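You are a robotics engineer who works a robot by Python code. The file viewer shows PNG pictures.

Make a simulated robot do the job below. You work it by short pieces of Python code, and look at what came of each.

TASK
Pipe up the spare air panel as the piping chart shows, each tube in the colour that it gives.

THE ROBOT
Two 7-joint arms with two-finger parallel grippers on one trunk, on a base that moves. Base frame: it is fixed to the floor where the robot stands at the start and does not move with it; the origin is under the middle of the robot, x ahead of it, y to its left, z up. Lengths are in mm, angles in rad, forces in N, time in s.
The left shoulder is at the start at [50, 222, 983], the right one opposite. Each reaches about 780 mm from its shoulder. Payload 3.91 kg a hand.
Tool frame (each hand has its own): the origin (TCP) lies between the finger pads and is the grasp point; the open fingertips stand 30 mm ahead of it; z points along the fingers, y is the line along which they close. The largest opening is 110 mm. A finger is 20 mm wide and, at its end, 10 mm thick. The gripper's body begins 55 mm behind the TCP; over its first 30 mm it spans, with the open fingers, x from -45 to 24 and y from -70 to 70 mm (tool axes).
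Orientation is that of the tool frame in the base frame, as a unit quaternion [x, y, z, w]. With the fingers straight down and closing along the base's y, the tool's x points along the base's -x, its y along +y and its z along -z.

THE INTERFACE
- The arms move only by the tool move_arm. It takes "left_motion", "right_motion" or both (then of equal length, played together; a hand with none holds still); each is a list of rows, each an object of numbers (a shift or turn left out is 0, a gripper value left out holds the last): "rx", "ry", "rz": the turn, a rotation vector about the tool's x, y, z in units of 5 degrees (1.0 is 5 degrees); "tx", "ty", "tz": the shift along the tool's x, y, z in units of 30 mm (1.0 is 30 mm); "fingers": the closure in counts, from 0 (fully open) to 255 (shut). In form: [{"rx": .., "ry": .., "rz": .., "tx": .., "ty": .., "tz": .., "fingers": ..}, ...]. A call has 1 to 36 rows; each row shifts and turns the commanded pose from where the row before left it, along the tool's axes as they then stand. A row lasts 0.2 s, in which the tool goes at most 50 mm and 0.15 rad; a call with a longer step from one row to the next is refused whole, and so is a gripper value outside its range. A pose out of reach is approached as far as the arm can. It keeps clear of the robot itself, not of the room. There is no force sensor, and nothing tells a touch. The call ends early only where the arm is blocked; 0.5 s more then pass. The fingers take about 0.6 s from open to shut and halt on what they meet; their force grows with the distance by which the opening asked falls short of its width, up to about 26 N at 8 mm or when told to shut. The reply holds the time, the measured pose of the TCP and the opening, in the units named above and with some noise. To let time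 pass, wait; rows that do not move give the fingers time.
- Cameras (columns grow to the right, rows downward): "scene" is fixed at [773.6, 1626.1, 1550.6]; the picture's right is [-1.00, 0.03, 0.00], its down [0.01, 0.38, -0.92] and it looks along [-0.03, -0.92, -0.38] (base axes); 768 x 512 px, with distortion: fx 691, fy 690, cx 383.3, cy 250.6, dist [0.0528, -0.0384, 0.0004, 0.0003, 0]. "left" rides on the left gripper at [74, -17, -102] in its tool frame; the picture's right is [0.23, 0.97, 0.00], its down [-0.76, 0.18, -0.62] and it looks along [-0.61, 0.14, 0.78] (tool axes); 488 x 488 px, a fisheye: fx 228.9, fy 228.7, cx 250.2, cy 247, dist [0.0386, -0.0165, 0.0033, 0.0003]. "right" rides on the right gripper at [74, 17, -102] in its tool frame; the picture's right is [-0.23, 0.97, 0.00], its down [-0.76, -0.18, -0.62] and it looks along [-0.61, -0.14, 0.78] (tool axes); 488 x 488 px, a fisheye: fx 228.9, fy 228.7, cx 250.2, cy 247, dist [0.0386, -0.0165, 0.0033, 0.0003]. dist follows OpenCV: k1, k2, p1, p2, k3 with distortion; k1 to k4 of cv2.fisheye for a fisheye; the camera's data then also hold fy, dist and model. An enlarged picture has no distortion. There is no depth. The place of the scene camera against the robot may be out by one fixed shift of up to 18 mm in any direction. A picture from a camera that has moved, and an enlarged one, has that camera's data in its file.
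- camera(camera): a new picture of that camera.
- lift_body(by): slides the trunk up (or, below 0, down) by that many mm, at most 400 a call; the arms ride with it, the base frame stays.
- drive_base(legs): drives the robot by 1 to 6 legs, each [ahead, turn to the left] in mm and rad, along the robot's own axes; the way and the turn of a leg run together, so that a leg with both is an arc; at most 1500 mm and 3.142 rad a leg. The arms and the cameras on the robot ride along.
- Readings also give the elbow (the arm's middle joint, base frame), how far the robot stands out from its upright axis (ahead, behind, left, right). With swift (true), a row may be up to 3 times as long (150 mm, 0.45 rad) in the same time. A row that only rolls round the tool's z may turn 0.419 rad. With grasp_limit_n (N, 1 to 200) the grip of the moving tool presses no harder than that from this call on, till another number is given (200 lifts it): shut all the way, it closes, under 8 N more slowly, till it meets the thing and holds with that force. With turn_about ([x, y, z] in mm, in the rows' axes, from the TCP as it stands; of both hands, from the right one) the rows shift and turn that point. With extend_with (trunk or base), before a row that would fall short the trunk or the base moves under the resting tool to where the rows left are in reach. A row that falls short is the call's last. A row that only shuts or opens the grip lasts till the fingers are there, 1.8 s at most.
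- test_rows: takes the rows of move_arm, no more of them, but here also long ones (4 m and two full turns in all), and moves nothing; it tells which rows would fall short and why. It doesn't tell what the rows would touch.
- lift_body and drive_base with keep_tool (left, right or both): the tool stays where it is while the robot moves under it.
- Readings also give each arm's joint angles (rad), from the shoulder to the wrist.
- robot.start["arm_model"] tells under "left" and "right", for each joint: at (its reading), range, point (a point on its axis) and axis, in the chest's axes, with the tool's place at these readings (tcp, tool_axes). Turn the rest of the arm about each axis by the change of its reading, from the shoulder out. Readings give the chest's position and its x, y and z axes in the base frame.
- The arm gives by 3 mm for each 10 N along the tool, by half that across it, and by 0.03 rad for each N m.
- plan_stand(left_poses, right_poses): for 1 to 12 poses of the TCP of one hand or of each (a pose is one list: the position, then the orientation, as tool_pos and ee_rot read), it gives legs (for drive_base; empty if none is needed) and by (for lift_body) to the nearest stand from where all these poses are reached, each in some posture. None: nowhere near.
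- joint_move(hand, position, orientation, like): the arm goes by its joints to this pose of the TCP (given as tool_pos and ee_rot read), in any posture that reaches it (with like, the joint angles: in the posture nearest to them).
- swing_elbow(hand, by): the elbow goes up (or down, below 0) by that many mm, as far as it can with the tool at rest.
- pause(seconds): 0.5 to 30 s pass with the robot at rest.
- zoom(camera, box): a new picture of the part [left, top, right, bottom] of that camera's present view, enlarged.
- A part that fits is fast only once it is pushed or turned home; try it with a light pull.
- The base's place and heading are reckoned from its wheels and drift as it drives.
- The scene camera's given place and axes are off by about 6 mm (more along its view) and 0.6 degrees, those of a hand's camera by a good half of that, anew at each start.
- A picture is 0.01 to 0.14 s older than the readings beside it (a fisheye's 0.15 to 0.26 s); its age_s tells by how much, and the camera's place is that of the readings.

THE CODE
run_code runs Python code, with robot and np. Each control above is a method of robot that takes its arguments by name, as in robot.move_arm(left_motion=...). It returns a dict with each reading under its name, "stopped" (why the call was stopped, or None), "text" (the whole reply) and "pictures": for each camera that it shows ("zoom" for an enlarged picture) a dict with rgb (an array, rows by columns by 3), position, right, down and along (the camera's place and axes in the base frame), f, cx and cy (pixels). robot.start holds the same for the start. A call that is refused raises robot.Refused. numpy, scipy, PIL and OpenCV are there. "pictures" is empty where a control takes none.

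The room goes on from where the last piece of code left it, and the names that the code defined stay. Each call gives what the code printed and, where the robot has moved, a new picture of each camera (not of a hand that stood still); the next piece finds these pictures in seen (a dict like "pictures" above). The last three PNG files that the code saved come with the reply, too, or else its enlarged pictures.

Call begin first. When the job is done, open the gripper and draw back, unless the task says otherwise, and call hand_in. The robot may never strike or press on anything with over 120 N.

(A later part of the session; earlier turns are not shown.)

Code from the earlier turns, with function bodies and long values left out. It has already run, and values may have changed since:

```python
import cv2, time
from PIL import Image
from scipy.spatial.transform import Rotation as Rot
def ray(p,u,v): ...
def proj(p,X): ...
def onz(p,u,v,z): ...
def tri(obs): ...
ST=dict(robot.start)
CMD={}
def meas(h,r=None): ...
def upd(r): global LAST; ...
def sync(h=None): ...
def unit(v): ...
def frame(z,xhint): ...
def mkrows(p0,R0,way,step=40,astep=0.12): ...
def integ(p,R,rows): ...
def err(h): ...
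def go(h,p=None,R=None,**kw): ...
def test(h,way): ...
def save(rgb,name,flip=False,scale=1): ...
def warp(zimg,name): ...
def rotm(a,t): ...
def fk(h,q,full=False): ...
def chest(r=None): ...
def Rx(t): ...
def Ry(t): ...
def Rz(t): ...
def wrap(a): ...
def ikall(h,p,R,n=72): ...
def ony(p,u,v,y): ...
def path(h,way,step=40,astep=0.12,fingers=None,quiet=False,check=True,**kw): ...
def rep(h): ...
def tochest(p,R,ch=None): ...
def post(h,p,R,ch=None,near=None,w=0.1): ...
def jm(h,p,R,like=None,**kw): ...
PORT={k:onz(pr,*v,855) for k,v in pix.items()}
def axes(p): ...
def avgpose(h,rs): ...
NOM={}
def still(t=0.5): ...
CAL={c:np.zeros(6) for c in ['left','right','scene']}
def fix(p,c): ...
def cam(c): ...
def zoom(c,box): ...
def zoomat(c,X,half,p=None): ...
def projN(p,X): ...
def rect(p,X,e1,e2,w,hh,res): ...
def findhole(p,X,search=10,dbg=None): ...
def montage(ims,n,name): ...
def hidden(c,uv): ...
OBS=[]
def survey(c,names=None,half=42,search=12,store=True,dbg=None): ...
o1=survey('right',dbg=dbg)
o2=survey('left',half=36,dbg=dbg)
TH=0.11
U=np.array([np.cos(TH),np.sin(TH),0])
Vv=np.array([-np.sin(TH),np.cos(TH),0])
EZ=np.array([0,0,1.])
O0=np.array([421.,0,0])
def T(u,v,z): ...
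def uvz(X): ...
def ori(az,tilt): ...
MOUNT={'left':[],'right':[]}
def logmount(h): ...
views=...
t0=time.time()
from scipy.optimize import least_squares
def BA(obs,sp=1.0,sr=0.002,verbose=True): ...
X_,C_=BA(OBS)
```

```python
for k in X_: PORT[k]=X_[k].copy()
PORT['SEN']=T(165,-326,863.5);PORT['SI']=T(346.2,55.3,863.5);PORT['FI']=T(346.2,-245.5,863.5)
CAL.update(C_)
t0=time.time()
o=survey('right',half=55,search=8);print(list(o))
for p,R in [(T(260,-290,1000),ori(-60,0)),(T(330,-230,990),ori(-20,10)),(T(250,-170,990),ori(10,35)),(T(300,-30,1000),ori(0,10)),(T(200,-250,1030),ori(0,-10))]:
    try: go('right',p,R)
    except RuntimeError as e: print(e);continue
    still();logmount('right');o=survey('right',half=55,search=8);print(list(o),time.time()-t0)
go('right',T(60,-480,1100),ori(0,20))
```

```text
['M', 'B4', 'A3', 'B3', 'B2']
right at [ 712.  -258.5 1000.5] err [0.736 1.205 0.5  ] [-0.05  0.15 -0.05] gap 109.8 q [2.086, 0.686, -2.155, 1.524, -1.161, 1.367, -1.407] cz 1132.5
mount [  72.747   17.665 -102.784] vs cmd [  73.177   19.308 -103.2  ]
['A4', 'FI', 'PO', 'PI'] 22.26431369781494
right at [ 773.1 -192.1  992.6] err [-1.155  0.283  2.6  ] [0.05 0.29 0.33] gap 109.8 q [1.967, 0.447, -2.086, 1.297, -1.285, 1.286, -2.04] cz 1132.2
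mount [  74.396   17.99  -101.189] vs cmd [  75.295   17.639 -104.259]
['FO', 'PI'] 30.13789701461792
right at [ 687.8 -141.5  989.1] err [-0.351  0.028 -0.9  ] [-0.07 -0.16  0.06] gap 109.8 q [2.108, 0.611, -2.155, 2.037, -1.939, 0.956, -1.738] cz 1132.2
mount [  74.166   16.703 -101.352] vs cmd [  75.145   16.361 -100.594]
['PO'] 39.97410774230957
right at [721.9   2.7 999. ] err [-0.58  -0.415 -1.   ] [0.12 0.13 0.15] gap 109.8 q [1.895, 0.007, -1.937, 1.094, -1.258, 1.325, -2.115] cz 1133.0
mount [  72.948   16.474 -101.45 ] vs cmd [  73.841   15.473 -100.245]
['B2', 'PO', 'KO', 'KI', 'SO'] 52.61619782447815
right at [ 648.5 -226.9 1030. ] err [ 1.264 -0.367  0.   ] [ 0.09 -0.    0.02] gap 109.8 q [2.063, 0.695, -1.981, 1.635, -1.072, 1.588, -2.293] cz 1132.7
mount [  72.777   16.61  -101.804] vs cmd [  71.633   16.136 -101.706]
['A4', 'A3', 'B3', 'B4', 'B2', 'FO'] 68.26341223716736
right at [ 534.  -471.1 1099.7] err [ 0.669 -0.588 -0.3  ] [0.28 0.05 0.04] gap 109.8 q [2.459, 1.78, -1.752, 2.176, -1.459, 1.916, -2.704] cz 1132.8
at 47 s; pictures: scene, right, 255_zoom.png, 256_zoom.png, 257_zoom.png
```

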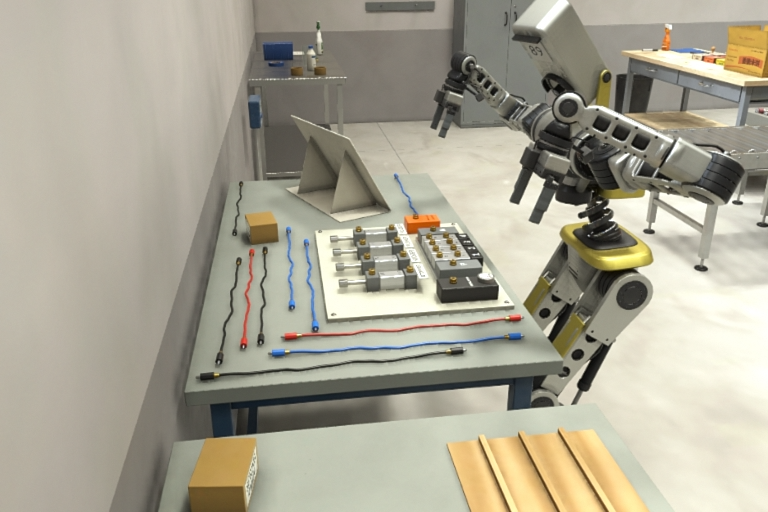

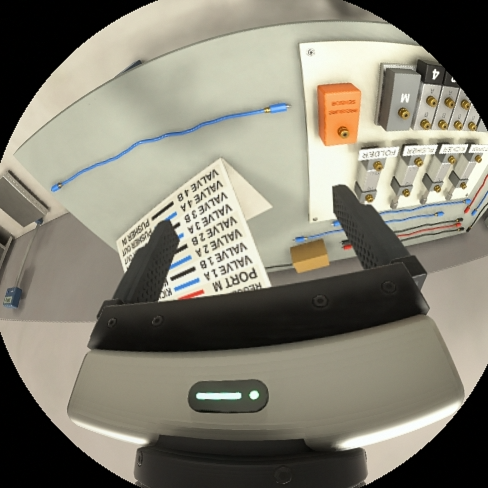

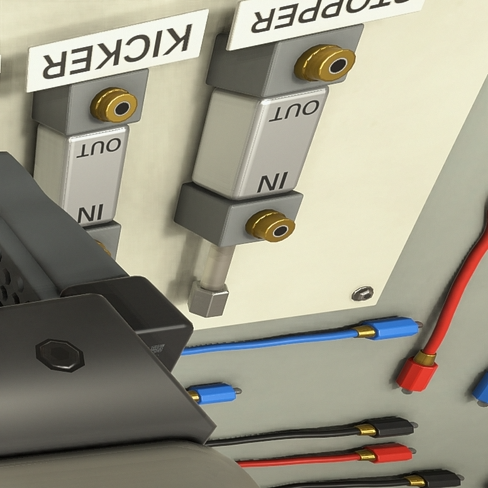

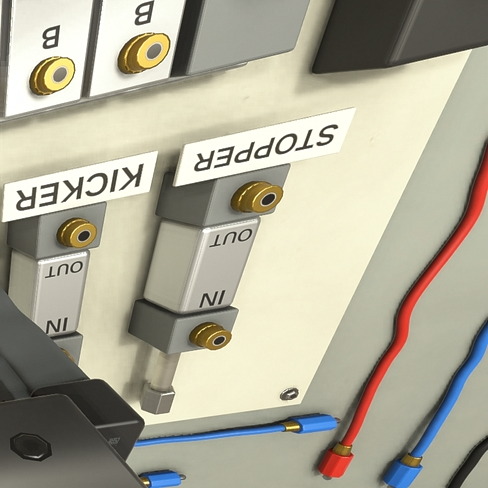

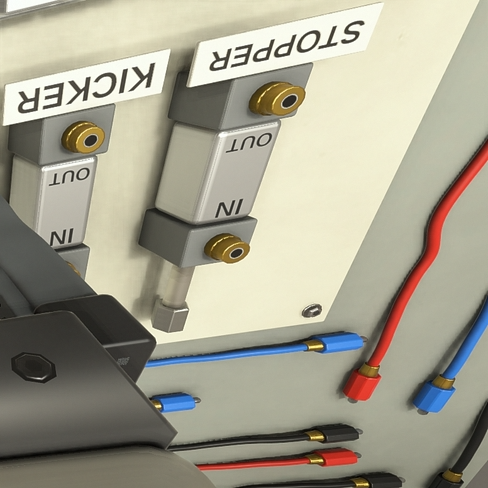

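```python
t0=time.time()
jm('left',T(200,100,1030),ori(0,5),w=0.02)
for p,R in [(T(200,80,1000),ori(0,0)),(T(220,60,980),ori(50,15)),(T(310,0,1000),ori(0,20)),(T(260,-40,980),ori(-25,25)),(T(230,-120,990),ori(-20,5)),(T(300,-130,990),ori(20,10)),(T(200,110,1020),ori(70,-10))]:
    try: go('left',p,R)
    except RuntimeError as e: print(e);continue
    still();logmount('left');o=survey('left',half=55,search=8);print(list(o),time.time()-t0)
X_,C_=BA(OBS)
```

```text
left at [ 610.1  122.2 1029.7] err [ 1.287  0.849 -0.3  ] [ 0.07 -0.05  0.13] gap 110.0 q [2.009, 0.702, -1.836, 1.831, -1.323, 1.47, -2.072] cz 1132.4
left at [607.4  99.9 999.2] err [-3.609 -1.572 -0.8  ] [0.22 0.13 0.01] gap 110.0 q [1.93, 0.621, -1.847, 1.775, -1.297, 1.461, -2.054] cz 1132.4
mount [  74.807  -17.685 -101.044] vs cmd [  78.256  -18.896 -100.5  ]
['A3', 'B2', 'A1', 'B1', 'P', 'REG', 'KO', 'SO'] 16.802338361740112
left at [632.7  82.1 980.6] err [-0.384 -1.689  0.6  ] [ 0.25  0.16 -0.19] gap 110.0 q [1.974, 0.431, -1.97, 1.752, -1.471, 1.433, -1.031] cz 1132.4
mount [  74.653  -15.725 -100.824] vs cmd [  75.843  -16.134 -102.109]
['REG', 'KO', 'SO'] 28.62802004814148
left at [727.8  32.  998.7] err [-1.326 -2.031 -1.3  ] [-0.05  0.17 -0.14] gap 110.0 q [1.885, 0.302, -1.88, 1.435, -1.557, 1.246, -2.016] cz 1134.1
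mount [  74.221  -17.415 -102.44 ] vs cmd [  75.844  -18.993 -101.991]
['PO', 'KO', 'KI', 'SO', 'SI'] 39.540711879730225
left at [681.8  -9.8 979.1] err [-2.02   1.416 -0.9  ] [ 0.08  0.16 -0.16] gap 110.0 q [1.874, 0.372, -1.883, 1.717, -1.674, 1.065, -2.187] cz 1133.8
mount [  73.412  -18.623 -101.734] vs cmd [  75.837  -17.58  -102.118]
['B3', 'B2', 'B4', 'PO', 'KO', 'KI', 'SO', 'SI'] 53.28560400009155
left at [660.7 -94.7 991.1] err [-2.083 -0.674  1.1  ] [-0.18  0.17 -0.11] gap 110.0 q [1.841, 0.009, -1.784, 1.29, -1.316, 1.395, -2.258] cz 1133.8
mount [  74.809  -18.005 -100.995] vs cmd [  76.668  -18.7   -102.171]
['A4', 'A3', 'A2', 'B4', 'B3', 'B2', 'P', 'PO', 'PI', 'KO'] 69.4093804359436
left at [731.7 -99.9 988.6] err [-1.758 -3.619 -1.4  ] [-0.04  0.34 -0.2 ] gap 110.0 q [1.805, -0.208, -1.862, 0.831, -1.335, 1.443, -1.801] cz 1133.8
mount [  75.194  -14.653 -102.397] vs cmd [  78.116  -16.48  -102.116]
['A1', 'B2', 'B1', 'FO', 'FI', 'PO', 'PI', 'KO', 'KI'] 87.38160729408264
left at [ 605.4  132.  1019. ] err [-2.316  0.709 -1.   ] [-0.14 -0.05 -0.16] gap 110.0 q [2.0, 0.761, -1.902, 1.744, -1.122, 1.403, -1.03] cz 1133.8
mount [  74.069  -18.863 -101.694] vs cmd [  74.253  -16.849 -100.432]
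['A2', 'A1', 'B2', 'B1', 'KO', 'SO', 'SI'] 97.34104061126709
rms 0.045056678927436894 max 0.11091409276839209
[[ 0.749  2.263 -1.756]
 [-0.214 -2.156 -1.472]
 [ 0.     0.    -0.   ]] [[ 0.083  0.049  0.091]
 [-0.254  0.034 -0.135]
 [ 0.    -0.     0.   ]]
left [-0.83  0.15  0.41] [-0.02 -0.03 -0.03]
left [0.54 0.23 0.02] [ 0.    0.01 -0.03]
left [ 0.09 -0.63 -0.59] [ 0.   -0.03  0.04]
left [ 1.03  0.9  -0.16] [ 0.01  0.12 -0.01]
left [-0.19 -0.43  0.25] [ 0.02  0.02 -0.06]
left [ 0.62  0.25 -0.48] [-0.01  0.    0.05]
left [-0.3  -0.41  0.72] [ 0. -0. -0.]
left [-0.84  0.14 -0.23] [ 0.   -0.06  0.05]
right [ 0.14 -0.42 -0.18] [ 0.   -0.04  0.02]
right [-0.48  0.24  0.13] [-0.03 -0.03  0.01]
right [ 0.07 -0.21  1.37] [-0.04 -0.01 -0.  ]
right [0.35 0.6  0.4 ] [-0.03  0.01  0.01]
right [ 0.16  0.41 -0.09] [-0.   -0.    0.02]
right [-0.65 -0.26 -0.15] [ 0.02  0.01 -0.02]
right [ 0.08  0.07 -1.21] [ 0.01  0.04 -0.04]
right [-0.01 -0.53 -1.47] [ 0.05 -0.03  0.02]
right [ 0.45 -0.3  -0.27] [ 0.06  0.06 -0.04]
right [-0.21 -0.42  0.54] [-0.   -0.03  0.03]
right [-0.01  0.9   0.43] [-0.04  0.02 -0.02]
A1 [109.86 -25.09 863.37] 5
A2 [109.89 -70.16 863.33] 4
A3 [ 109.92 -115.22  863.28] 8
A4 [ 109.98 -160.32  863.36] 6
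B1 [157.92 -25.07 863.28] 8
B2 [157.95 -70.14 863.28] 13
B3 [ 157.99 -115.21  863.35] 9
B4 [ 158.05 -160.29  863.36] 8
FI [ 345.37 -245.23  863.21] 2
FO [ 250.15 -245.26  863.45] 6
KI [345.35 -44.87 863.25] 6
KO [250.11 -45.   863.33] 10
M [ 135.09 -215.42  863.26] 4
P [134.78  29.96 863.32] 6
PI [ 345.29 -145.09  863.32] 7
PO [ 250.17 -145.16  863.2 ] 12
REG [159.73 135.17 863.39] 4
SEN [ 165.3  -325.44  863.46] 1
SI [344.9   55.18 863.56] 4
SO [249.95  55.17 863.5 ] 8
at 66 s; pictures: scene, left, 361_zoom.png, 362_zoom.png, 363_zoom.png
```

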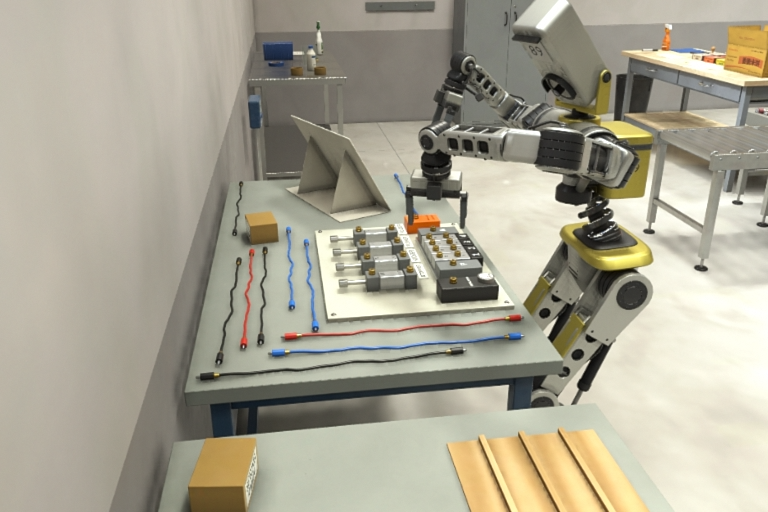

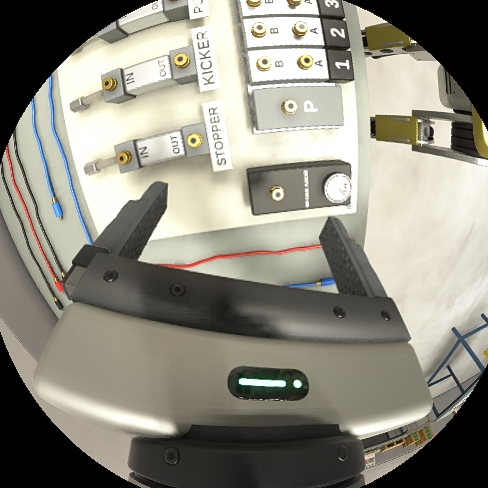

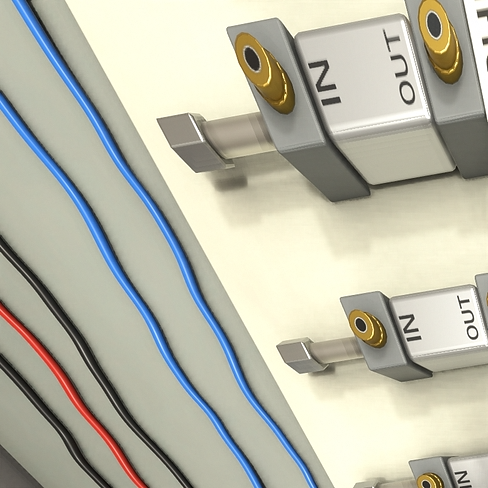

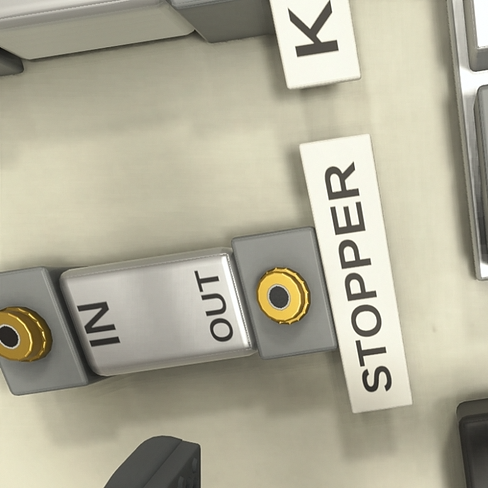

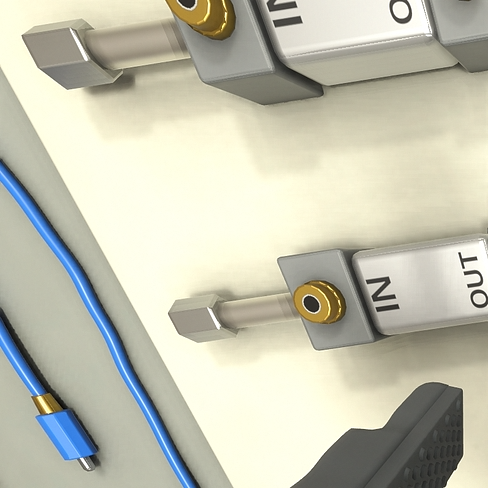

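```python
CAL.update(C_)
PUV=dict(A1=(110,-25),A2=(110,-70),A3=(110,-115),A4=(110,-160),B1=(158,-25),B2=(158,-70),B3=(158,-115),B4=(158,-160),P=(135,30),M=(135,-215),REG=(160,135),SEN=(165,-325),SO=(250,55),KO=(250,-45),PO=(250,-145),FO=(250,-245),SI=(345,55),KI=(345,-45),PI=(345,-145),FI=(345,-245))
ZP=863.3
def setpanel(obs):
    """obs: name -> measured point; fits shift and turn of the bench frame"""
    global TH,U,Vv,O0
    a=np.array([PUV[k] for k in obs],float);b=np.array([obs[k][:2] for k in obs]);am,bm=a.mean(0),b.mean(0)
    H=(a-am).T@(b-bm);TH=float(np.arctan2(H[0,1]-H[1,0],H[0,0]+H[1,1]))
    U=np.array([np.cos(TH),np.sin(TH),0]);Vv=np.array([-np.sin(TH),np.cos(TH),0]);O0=np.r_[bm,0]-am[0]*U-am[1]*Vv
    for k in PUV: PORT[k]=T(*PUV[k],ZP)
    print('panel',O0,TH,'res',max(np.linalg.norm((PORT[k]-obs[k])[:2]) for k in obs))
setpanel(X_)
for h in MOUNT:
    NOM[h]=(np.array([74,-17 if h=='left' else 17,-102.]),Rot.from_matrix([m[1] for m in MOUNT[h]]).mean().as_matrix());print(np.mean([m[0] for m in MOUNT[h]],0),NOM[h][1])
def toolof(p):
    """tool pose from a picture's raw camera pose"""
    t,A=NOM[p['cam']];U_,s_,Vt=np.linalg.svd(p['raw'][1]);R=U_@Vt@A.T;return p['raw'][0]-R@t,R
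go('left',T(120,290,940),ori(0,0));still()
pa=cam('left');za=zoomat('left',T(45,235,808),35,pa)
go('left',T(70,270,930),ori(-50,25)) if 0 else None
save(za['rgb'],'a.png',False,2)
```

```text
panel [420.974  -0.343   0.   ] 0.11105482794674865 res 0.3756896482142357
[  74.452  -17.281 -101.59 ] [[ 0.228 -0.761 -0.607]
 [ 0.974  0.178  0.142]
 [ 0.    -0.623  0.782]]
[  73.406   17.018 -101.695] [[-0.226 -0.762 -0.607]
 [ 0.974 -0.177 -0.141]
 [ 0.    -0.623  0.782]]
left at [508.5 299.8 940. ] err [ 0.405 -1.37  -0.   ] [-0.01  0.11 -0.17] gap 110.0 q [1.916, 1.372, -1.969, 2.065, -1.538, 1.487, -2.477] cz 1134.7
at 69 s; pictures: scene, left, a.png
```

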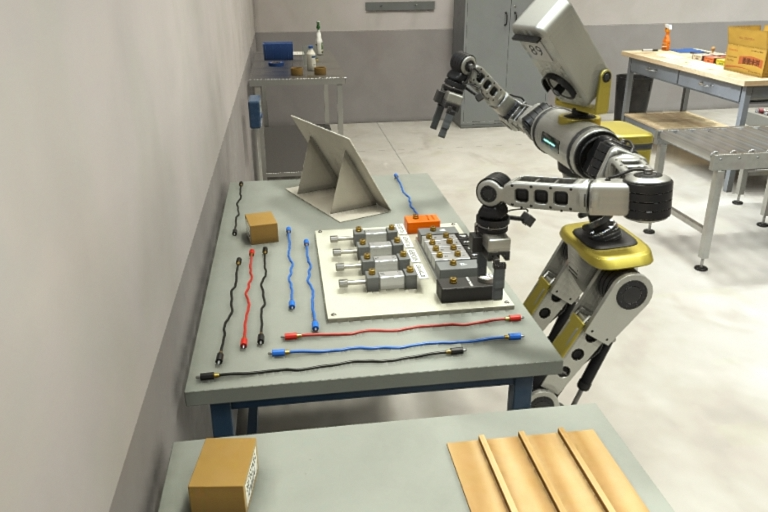

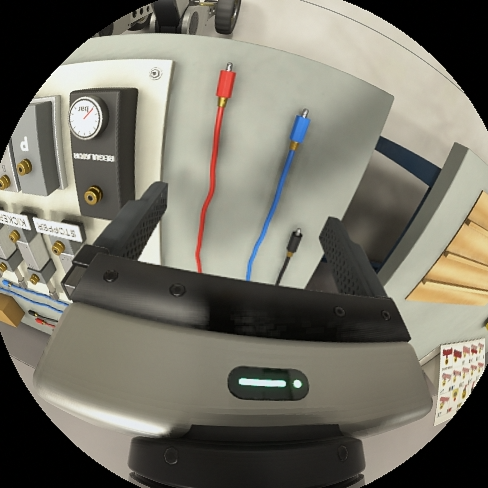

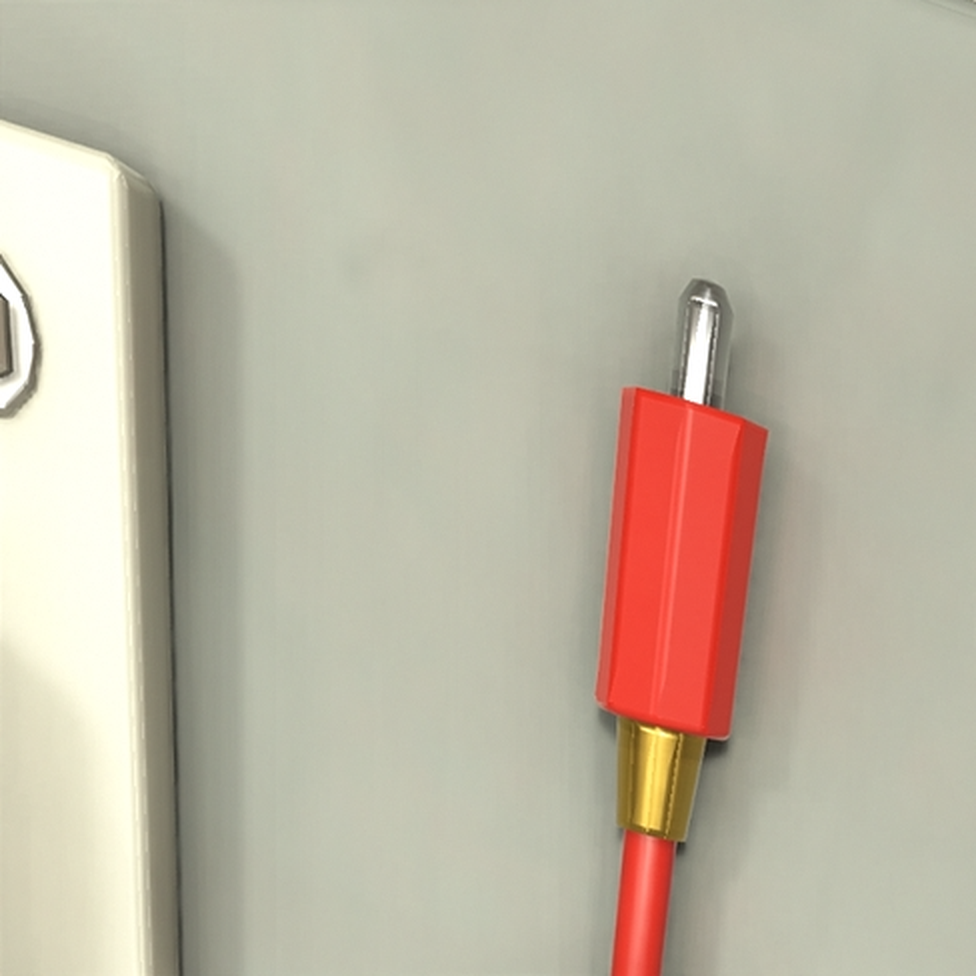

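```python
from PIL import ImageDraw
def topview(p,u0,u1,v0,v1,z,res=2,grid=50,name='top.png',marks=None):
    cu,cv_=(u0+u1)/2,(v0+v1)/2
    im=Image.fromarray(rect(p,T(cu,cv_,z),-Vv,-U,(v1-v0)/2,(u1-u0)/2,res));d=ImageDraw.Draw(im,'RGBA')
    for u in np.arange(np.ceil(u0/grid)*grid,u1+1,grid):
        y=(u1-u)*res;d.line([(0,y),(im.width,y)],fill=(0,160,0,90));d.text((2,y),'%g'%u,fill=(0,90,0,255))
    for v in np.arange(np.ceil(v0/grid)*grid,v1+1,grid):
        x=(v1-v)*res;d.line([(x,0),(x,im.height)],fill=(0,160,0,90));d.text((x+2,2),'%g'%v,fill=(0,90,0,255))
    for m in marks or []:
        q=uvz(m);x,y=(v1-q[1])*res,(u1-q[0])*res;d.ellipse([x-3,y-3,x+3,y+3],outline=(255,0,255,255))
    if name: im.save(name)
    return np.array(im)
zb1=zoomat('left',T(200,355,808),25,pa)
topview(pa,-40,260,130,460,800,3,50,'top.png')
go('left',T(130,330,930),ori(-75,20)) if post('left',T(130,330,930),ori(-75,20))[1]>9 else None
go('left',T(100,230,940),ori(60,-5));still()
pb=cam('left');zb=zoomat('left',T(45,235,808),35,pb);save(zb['rgb'],'b.png',False,2)
```

```text
left at [494.6 237.5 940.4] err [-0.268 -1.823  0.4  ] [-0.01  0.21  0.18] gap 110.0 q [1.861, 1.293, -1.934, 2.171, -1.468, 1.433, -1.25] cz 1138.8
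at 71 s; pictures: scene, left, top.png, b.png
```

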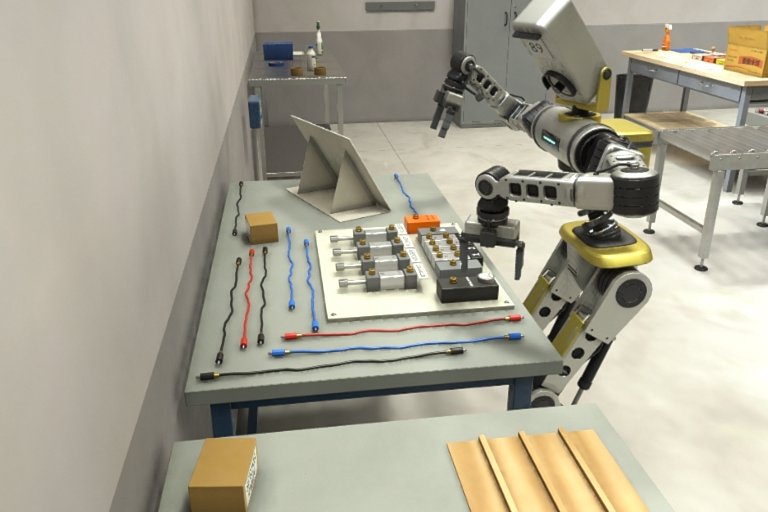

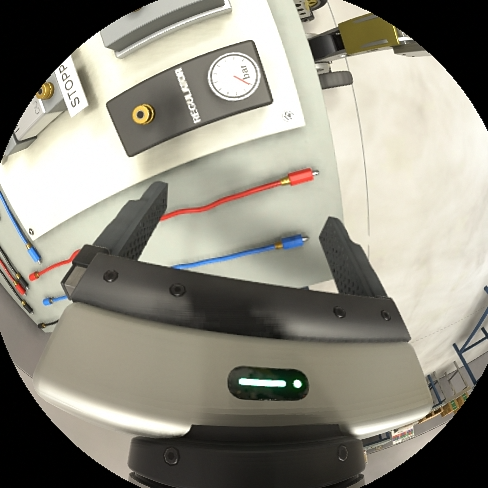

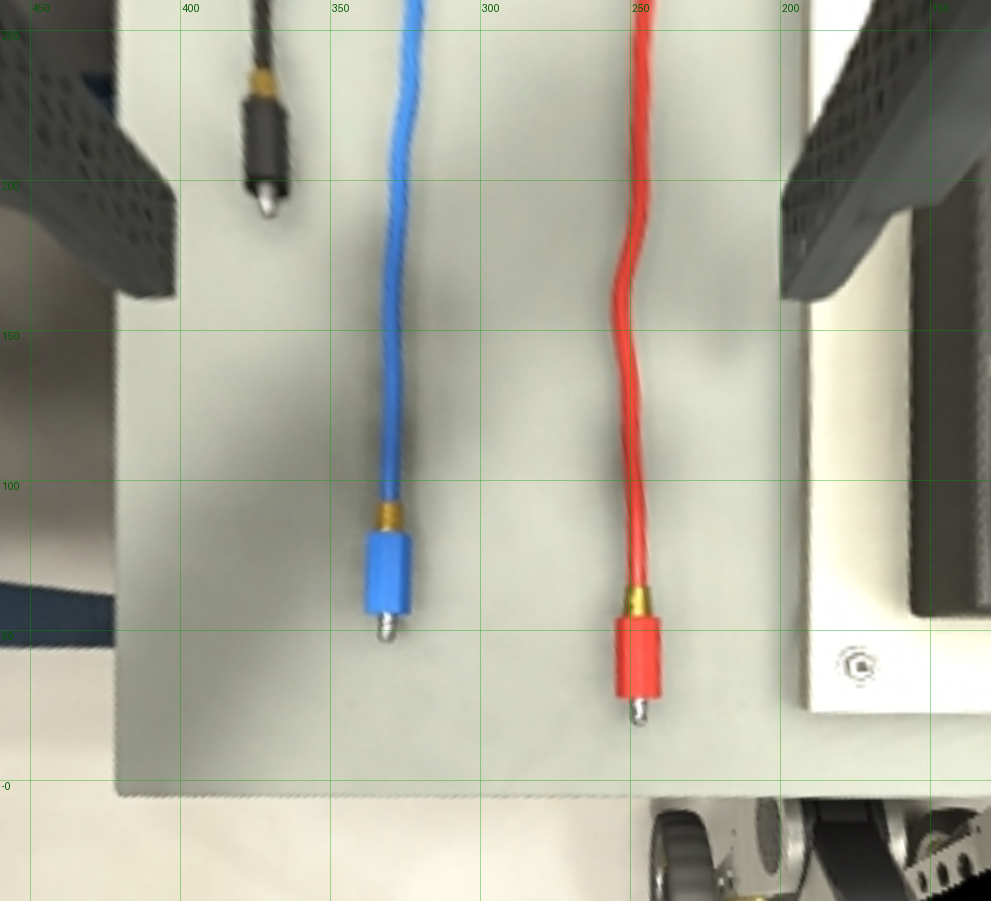

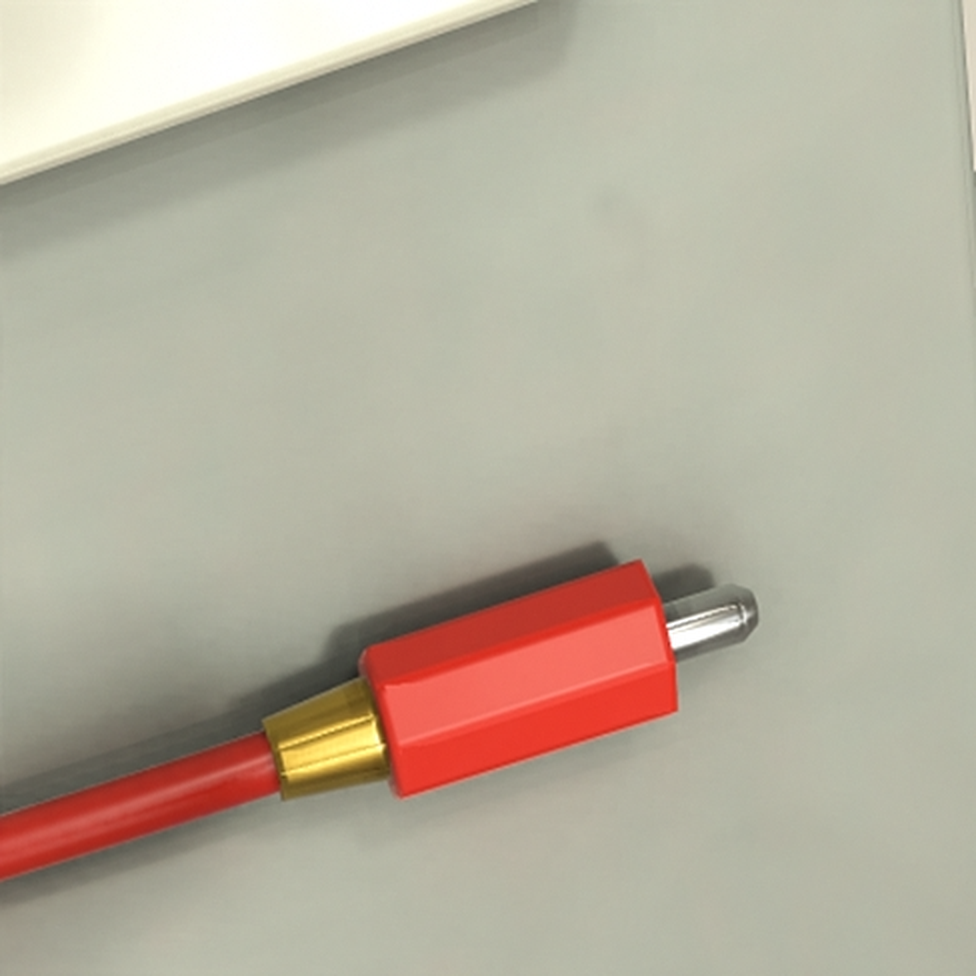

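```python
tip,e=tri([(za,704/2,281/2),(zb,757/2,609/2)]);print('tip',uvz(tip),e)
fer,e=tri([(za,652/2,832/2),(zb,275/2,759/2)]);print('ferrule end',uvz(fer),e)
v1,e=tri([(za,690/2,401/2),(zb,662/2,601/2)]);print('top vertex front',uvz(v1),e)
print('corner',tri([(pa,394,94),(pb,352,312)]))
print('panel screw',uvz(tri([(pa,155.5,74),(pb,289,116.5)])[0]))
zc=(tip[2]+fer[2])/2
a=topview(za,10,80,232,262,zc,14,5,None);b=topview(zb,10,80,232,262,zc,14,5,None)
save(np.hstack([a,b]),'a.png')
# finger profile: left hand seen by the right camera and by its own
P,R=toolof(pb)
ims=[]
for s in (1,-1):
    im=Image.fromarray(rect(pb,P+R@[0,55*s,0],R[:,0],R[:,2],30,50,8));d=ImageDraw.Draw(im,'RGBA')
    for x in range(-30,31,10): d.line([((x+30)*8,0),((x+30)*8,800)],fill=(0,255,0,90));d.text(((x+30)*8+2,2),str(x),fill=(255,0,0,255))
    for z in range(-50,51,10): d.line([(0,(z+50)*8),(480,(z+50)*8)],fill=(0,255,0,90));d.text((2,(z+50)*8+2),str(z),fill=(255,0,0,255))
    ims.append(np.array(im))
save(np.hstack(ims),'b.png')
zs=zoom('scene',[430,170,580,290]);save(zs['rgb'],'c.png')
```

```text
tip [ 20.195 248.629 811.175] [0.44, 0.44]
ferrule end [ 64.553 249.481 809.141] [0.29, 0.29]
top vertex front [ 27.649 247.676 804.812] [0.33, 0.33]
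corner (array([408.11 , 347.344, 923.085]), [7.14, 7.14])
panel screw [ 39.644 181.778 817.027]
at 71 s; pictures: a.png, b.png, c.png
```

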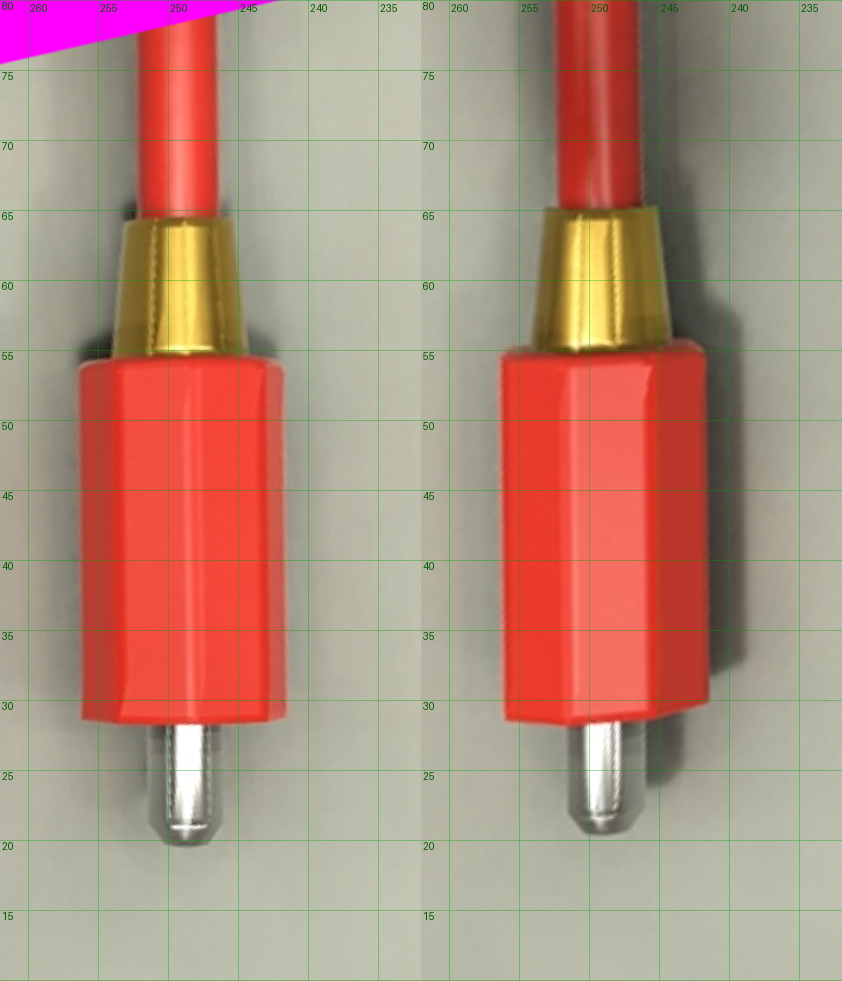

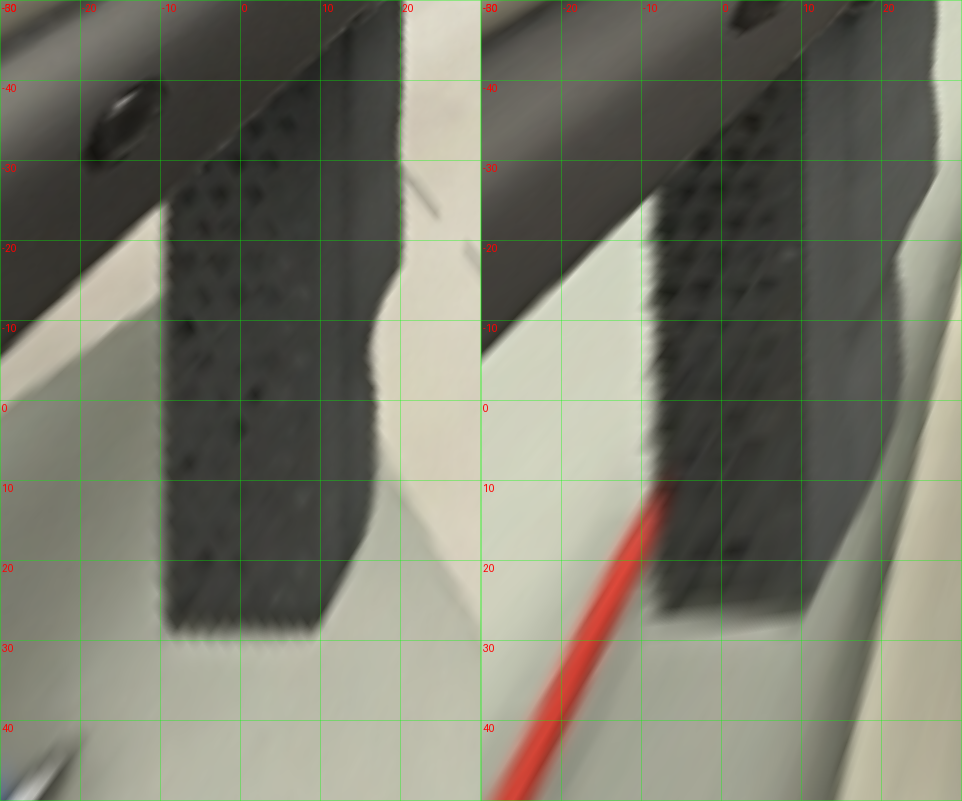

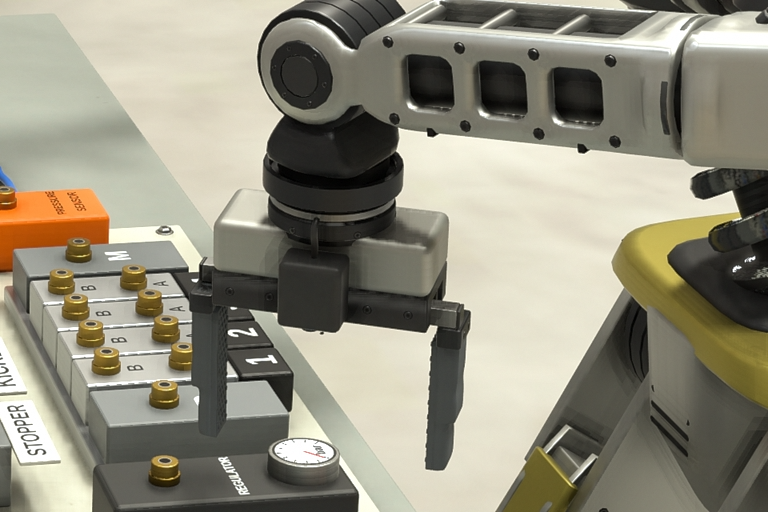

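```python
ZT=803.2
def chat(u,v,z,hd=0): return T(u,v,z),Rz(TH+np.radians(hd))
def tcp_for(G,R,zg=20,xg=0): return np.array(G,float)-R@np.array([xg,0,zg])
def best(h,p,R,ch=None):
    Q,mg,E=ikall(h,*tochest(p,R,ch))
    if not len(Q): return None
    i=np.argmax(mg);return round(mg[i],2),Q[i].round(2)
print(uvz(chest()[0]))
G=T(212,372,810)
for ub,vb,zc in [(-238,-59,1132),(-200,-59,1132),(-180,-59,1132),(-180,60,1132),(-200,140,1132),(-200,140,1200),(-238,140,1132)]:
    print(ub,vb,zc,[best('left',tcp_for(G,ori(0,-t)),ori(0,-t),chat(ub,vb,zc)) for t in (45,52)])
for ub in (-238,-200):
  for h,k,az in [('left','KI',-60),('left','KI',-90),('left','SI',-60),('left','KO',-80),('right','B1',0),('right','A1',0),('right','PI',70),('right','FI',70),('left','B4',0),('left','A4',0)]:
    R=ori(az,40);print(ub,h,k,az,best(h,tcp_for(PORT[k]+17*EZ,R),R,chat(ub,-59,1132)))
```

```text
[-238.127  -57.621 1138.8  ]
-238 -59 1132 [None, None]
-200 -59 1132 [(np.float64(0.21), array([1.41, 0.19, 2.27, 0.48, 0.6 , 1.8 , 2.58])), None]
-180 -59 1132 [(np.float64(0.32), array([ 1.45,  0.09,  2.19,  0.74, -2.48, -1.69, -0.67])), (np.float64(0.12), array([1.36, 0.23, 2.37, 0.41, 0.46, 1.89, 2.61]))]
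-180 60 1132 [(np.float64(0.27), array([ 1.54,  0.6 , -2.22,  1.04,  2.17, -1.74,  0.29])), (np.float64(0.23), array([ 1.47, -0.16,  2.26,  0.85, -2.47, -1.78, -0.5 ]))]
-200 140 1132 [(np.float64(0.27), array([ 1.52,  0.4 , -2.21,  0.95,  2.27, -1.74,  0.39])), (np.float64(0.15), array([ 1.48, -0.23,  2.41,  0.73, -2.5 , -1.84, -0.28]))]
-200 140 1200 [(np.float64(0.29), array([ 1.32,  0.3 , -2.18,  0.69,  2.22, -1.71,  0.28])), None]
-238 140 1132 [(np.float64(0.16), array([ 1.46, -0.16,  2.4 ,  0.54, -2.46, -1.84, -0.21])), None]
-238 left KI -60 (np.float64(0.87), array([ 1.39,  0.47, -1.59,  1.35,  1.59, -0.75, -0.24]))
-238 left KI -90 (np.float64(0.71), array([ 1.4 ,  0.3 , -1.57,  0.89,  2.12, -1.09, -1.18]))
-238 left SI -60 (np.float64(1.1), array([ 1.29,  0.7 , -1.43,  1.4 ,  1.67, -0.85, -0.48]))
-238 left KO -80 (np.float64(0.88), array([ 1.37,  0.62, -1.59,  1.63,  1.73, -0.81, -0.53]))
-238 right B1 0 (np.float64(0.46), array([ 1.64,  0.06, -1.94,  2.03,  0.83, -1.54,  2.1 ]))
-238 right A1 0 (np.float64(0.37), array([ 1.64, -0.01, -1.95,  2.14, -2.28,  1.64, -0.89]))
-238 right PI 70 (np.float64(1.0), array([ 1.34,  0.6 , -1.49,  1.27,  1.85, -0.9 , -0.73]))
-238 right FI 70 (np.float64(0.96), array([ 1.24,  0.77, -1.32,  1.22,  1.9 , -1.05, -0.96]))
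-238 left B4 0 (np.float64(0.3), array([ 1.41, -0.1 , -1.75,  1.8 ,  0.72, -1.69,  1.92]))
-238 left A4 0 (np.float64(0.23), array([ 1.48, -0.17, -1.82,  1.9 ,  0.81, -1.74,  2.11]))
-200 left KI -60 (np.float64(0.96), array([ 1.38,  0.55, -1.6 ,  1.55,  1.45, -0.75, -0.06]))
-200 left KI -90 (np.float64(0.84), array([ 1.39,  0.44, -1.58,  1.18, -1.1 ,  1.  ,  2.11]))
-200 left SI -60 (np.float64(0.92), array([ 1.34,  0.8 , -1.54,  1.6 ,  1.63, -0.77, -0.35]))
-200 left KO -80 (np.float64(0.71), array([ 1.36,  0.69, -1.6 ,  1.8 ,  1.62, -0.78, -0.38]))
-200 right B1 0 (np.float64(0.39), array([ 1.64,  0.  , -1.95,  2.12,  0.85, -1.62,  2.22]))
-200 right A1 0 (np.float64(0.29), array([ 1.64, -0.1 , -1.96,  2.21,  0.89, -1.71,  2.38]))
-200 right PI 70 (np.float64(1.03), array([ 1.32,  0.71, -1.49,  1.49,  1.76, -0.86, -0.6 ]))
-200 right FI 70 (np.float64(0.99), array([ 1.17,  0.88, -1.27,  1.44,  1.83, -1.02, -0.86]))
-200 left B4 0 (np.float64(0.25), array([ 1.48, -0.16, -1.82,  1.88,  0.8 , -1.72,  2.08]))
-200 left A4 0 (np.float64(0.16), array([ 1.48, -0.24, -1.84,  1.97,  0.84, -1.81,  2.22]))
at 71 s; pictures: none, as the robot has not moved
```

```python
def grip(h,gap=None,counts=None,n=1,**kw):
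    c=counts if counts is not None else int(round(255*(1-gap/110)))
    r=upd(robot.move_arm(**{h+'_motion':[dict(fingers=c)]+[{}]*(n-1)},**kw));print(h,'gap',ST[h+'_finger_gap'],r['stopped']);return r
grip('left',40)
go('left',T(300,372,900),ori(0,0));still()
pc=cam('left');zc1=zoomat('left',T(208,372,810),35,pc)
a=topview(zb1,180,250,355,390,810,12,5,None);b=topview(zc1,180,250,355,390,810,12,5,None)
save(np.hstack([a,b]),'a.png')
topview(pc,160,420,290,450,806,4,20,'top.png');
```

```text
left gap 40.4 None
Traceback (most recent call last):
  File "code25", line 6, in <module>
    go('left',T(300,372,900),ori(0,0));still()
    ~~^^^^^^^^^^^^^^^^^^^^^^^^^^^^^^^^
  File "code4", line 51, in go
    def go(h,p=None,R=None,**kw): return path(h,[(p,R)],**kw)
                                         ~~~~^^^^^^^^^^^^^^^^
  File "code12", line 7, in path
    if 'every row is in reach' not in t: raise RuntimeError('not reachable: '+t)
                                         ^^^^^^^^^^^^^^^^^^^^^^^^^^^^^^^^^^^^^^^
RuntimeError: not reachable: left hand would fall short: row 9 (row 9: joint 7 at its end (1 is at the shoulder); short by 5.0 mm and 0.017 rad; another posture of the arm reaches the last pose; with extend_with the robot looks for a place from which the rows are in reach)
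at 72 s; pictures: scene, left
```

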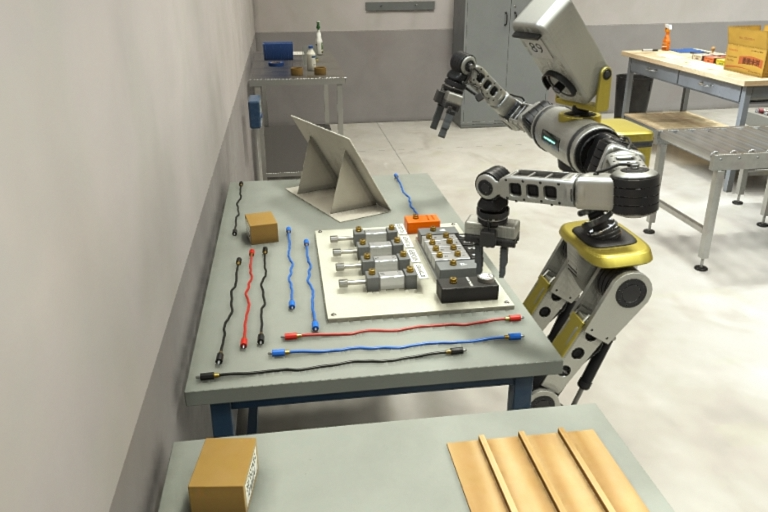

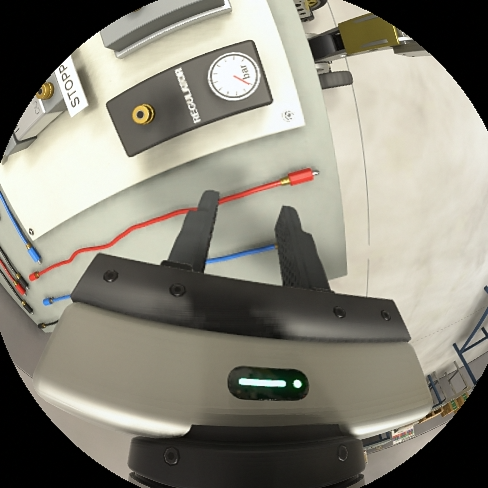

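```python
def dense(poses,step=50,astep=0.2):
    out=[poses[0][:2]]
    for w in poses[1:]:
        p0,R0=out[-1];p1=np.array(w[0],float) if w[0] is not None else p0;R1=w[1] if w[1] is not None else R0
        rv=Rot.from_matrix(R0.T@R1).as_rotvec();n=int(max(1,np.ceil(np.linalg.norm(p1-p0)/step),np.ceil(np.linalg.norm(rv)/astep)))
        for i in range(1,n+1): out.append((p0+(p1-p0)*i/n,R0@Rot.from_rotvec(rv*i/n).as_matrix()))
    return out
def plan(h,poses,ch=None,q0=None,jump=0.6):
    """best continuous joint path through the poses; gives (least margin, joint path)"""
    s=1 if h=='left' else -1;L=[]
    for p,R in dense(poses):
        Q,mg,E=ikall(h,*tochest(p,R,ch),n=48)
        k=(s*E[:,1]>170)|(E[:,0]>230)&(s*E[:,1]>60)
        if not k.any(): return -1,None
        L.append((Q[k],mg[k]))
    cost=lambda mg:1/(0.05+np.minimum(mg,0.8))
    c=cost(L[0][1]);bk=[]
    if q0 is not None:
        d=np.abs(L[0][0]-q0).max(1);c=c+np.where(d<jump,20*d**2,1e6)
    for (Qa,ma),(Qb,mb) in zip(L,L[1:]):
        D=np.abs(Qa[:,None]-Qb[None]);M=c[:,None]+np.where(D.max(2)<jump,10*(D**2).sum(2),1e6)
        bk.append(M.argmin(0));c=M.min(0)+cost(mb)
    i=int(c.argmin())
    if c[i]>1e5: return -0.5,None
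    idx=[i]
    for b in bk[::-1]: idx.append(b[idx[-1]])
    idx=idx[::-1]
    return round(float(min(l[1][i] for l,i in zip(L,idx))),2),np.array([l[0][i] for l,i in zip(L,idx)])
seq=[(T(300,372,930),ori(0,0)),(T(320,372,834),ori(0,0)),(T(300,330,1100),ori(0,0)),(T(200,100,1400),ori(-45,60))]
m,qs=plan('left',seq);print(m,qs[[0,3,-1]] if qs is not None else None)
go('left',T(160,280,1030),ori(30,0))
m,qs=plan('left',[(T(250,340,1030),ori(0,0))]+seq);print(m,qs[0])
jm('left',T(250,340,1030),ori(0,0),like=qs[0])
go('left',T(300,372,900),ori(0,0));still()
pc=cam('left');zc1=zoomat('left',T(208,372,810),35,pc)
a=topview(zb1,180,250,355,390,810,12,5,None);b=topview(zc1,180,250,355,390,810,12,5,None)
save(np.hstack([a,b]),'a.png')
topview(pc,160,420,290,450,806,4,20,'top.png');
```

```text
0.3 [[ 1.703  0.868 -1.907  1.007  1.77  -1.42   0.102]
 [ 1.546  0.776 -1.83   0.858  1.741 -1.35   0.057]
 [ 2.332  0.843 -1.344  1.52   2.013 -1.294  0.152]]
left at [ 546.9  294.1 1030.1] err [-2.057 -1.565  0.1  ] [ 0.07  0.14 -0.  ] gap 40.4 q [1.955, 1.22, -1.752, 1.885, -1.389, 1.703, -1.962] cz 1136.2
0.34 [ 2.102  0.974 -2.11   1.346  1.871 -1.553  0.282]
left at [ 631.8  365.7 1030.9] err [0.047 0.431 0.9  ] [-0.22 -0.13 -0.05] gap 40.4 q [2.058, 0.991, -2.021, 1.347, 1.834, -1.595, 0.291] cz 1132.7
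left at [677.5 401.7 898.3] err [-0.399 -0.914 -1.7  ] [ 0.11  0.12 -0.05] gap 40.4 q [1.702, 0.843, -2.019, 0.991, 1.838, -1.333, 0.086] cz 1135.2
at 80 s; pictures: scene, left, a.png, top.png
```

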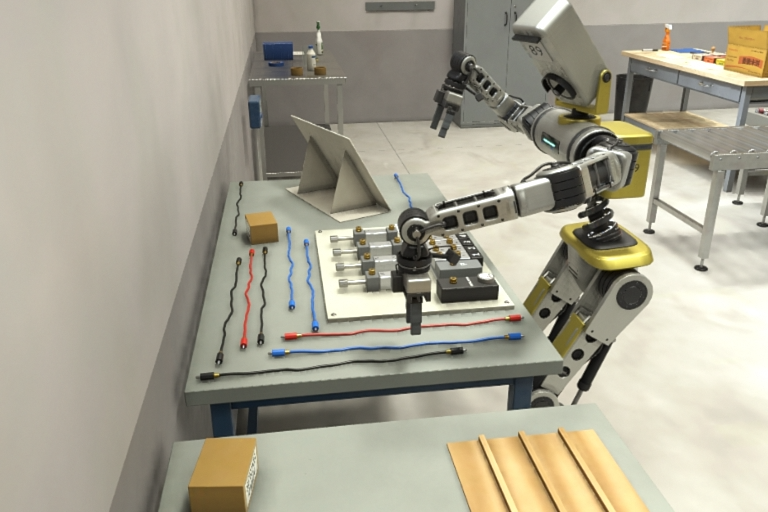

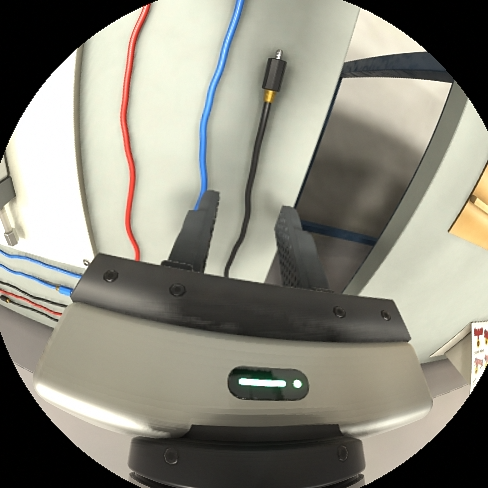

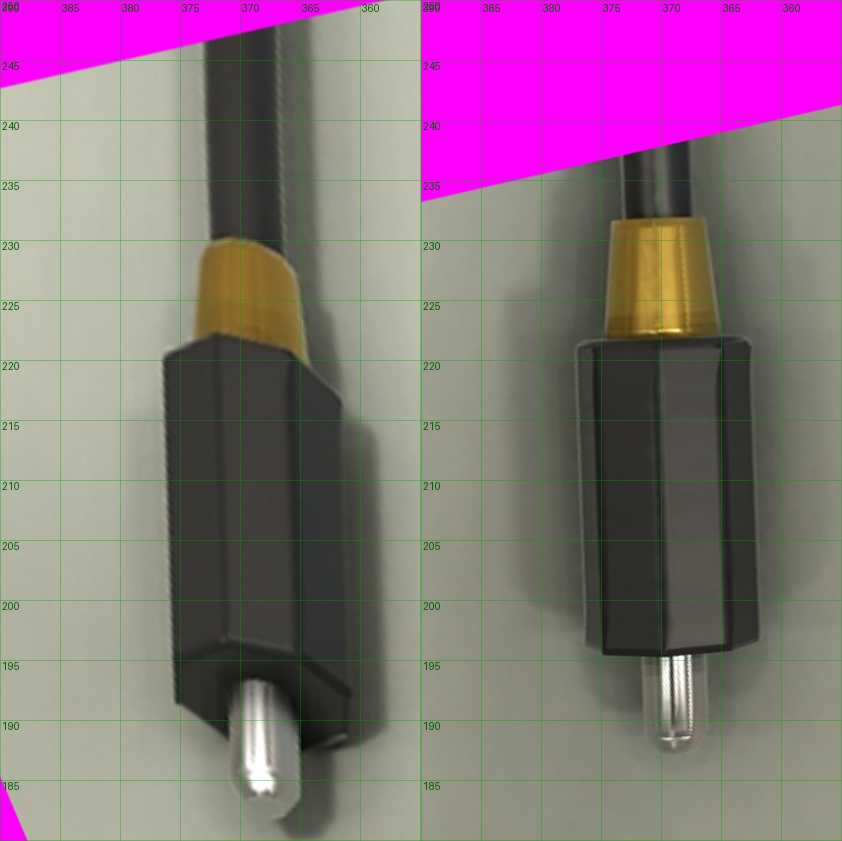

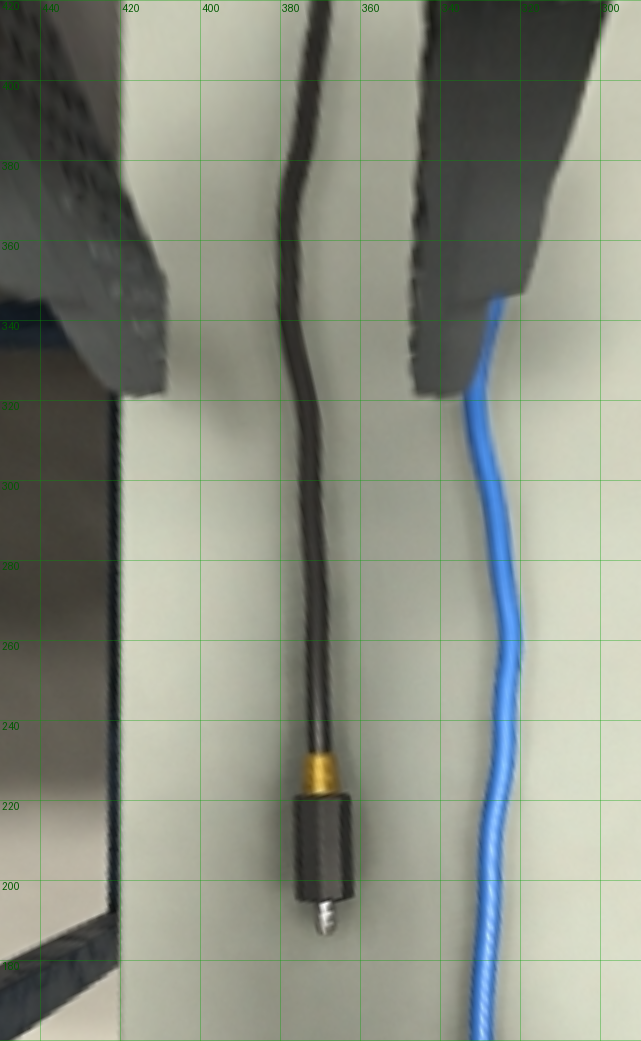

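```python
zs_=[]
for p,R in [(T(230,290,900),ori(30,10)),(T(230,450,910),ori(-30,10))]:
    go('left',p,R);still();zs_.append(zoomat('left',T(208,370,808),30))
print([uvz(z['position']) for z in zs_])
save(np.hstack([topview(z,180,250,355,385,807,12,5,None) for z in zs_+[zc1]]),'a.png')
```

```text
left at [618.4 313.6 899. ] err [ 0.982  0.239 -1.   ] [ 0.08 -0.    0.15] gap 40.4 q [1.895, 1.047, -2.147, 1.735, 1.515, -1.19, 1.197] cz 1132.1
left at [600.7 471.9 909.6] err [ 1.014 -0.475 -0.4  ] [-0.01 -0.08 -0.22] gap 40.4 q [1.827, 1.234, -2.066, 1.258, 1.831, -1.21, -0.579] cz 1134.0
[array([159.258, 229.821, 989.426]), array([144.334, 480.616, 999.826])]
at 85 s; pictures: scene, left, a.png
```

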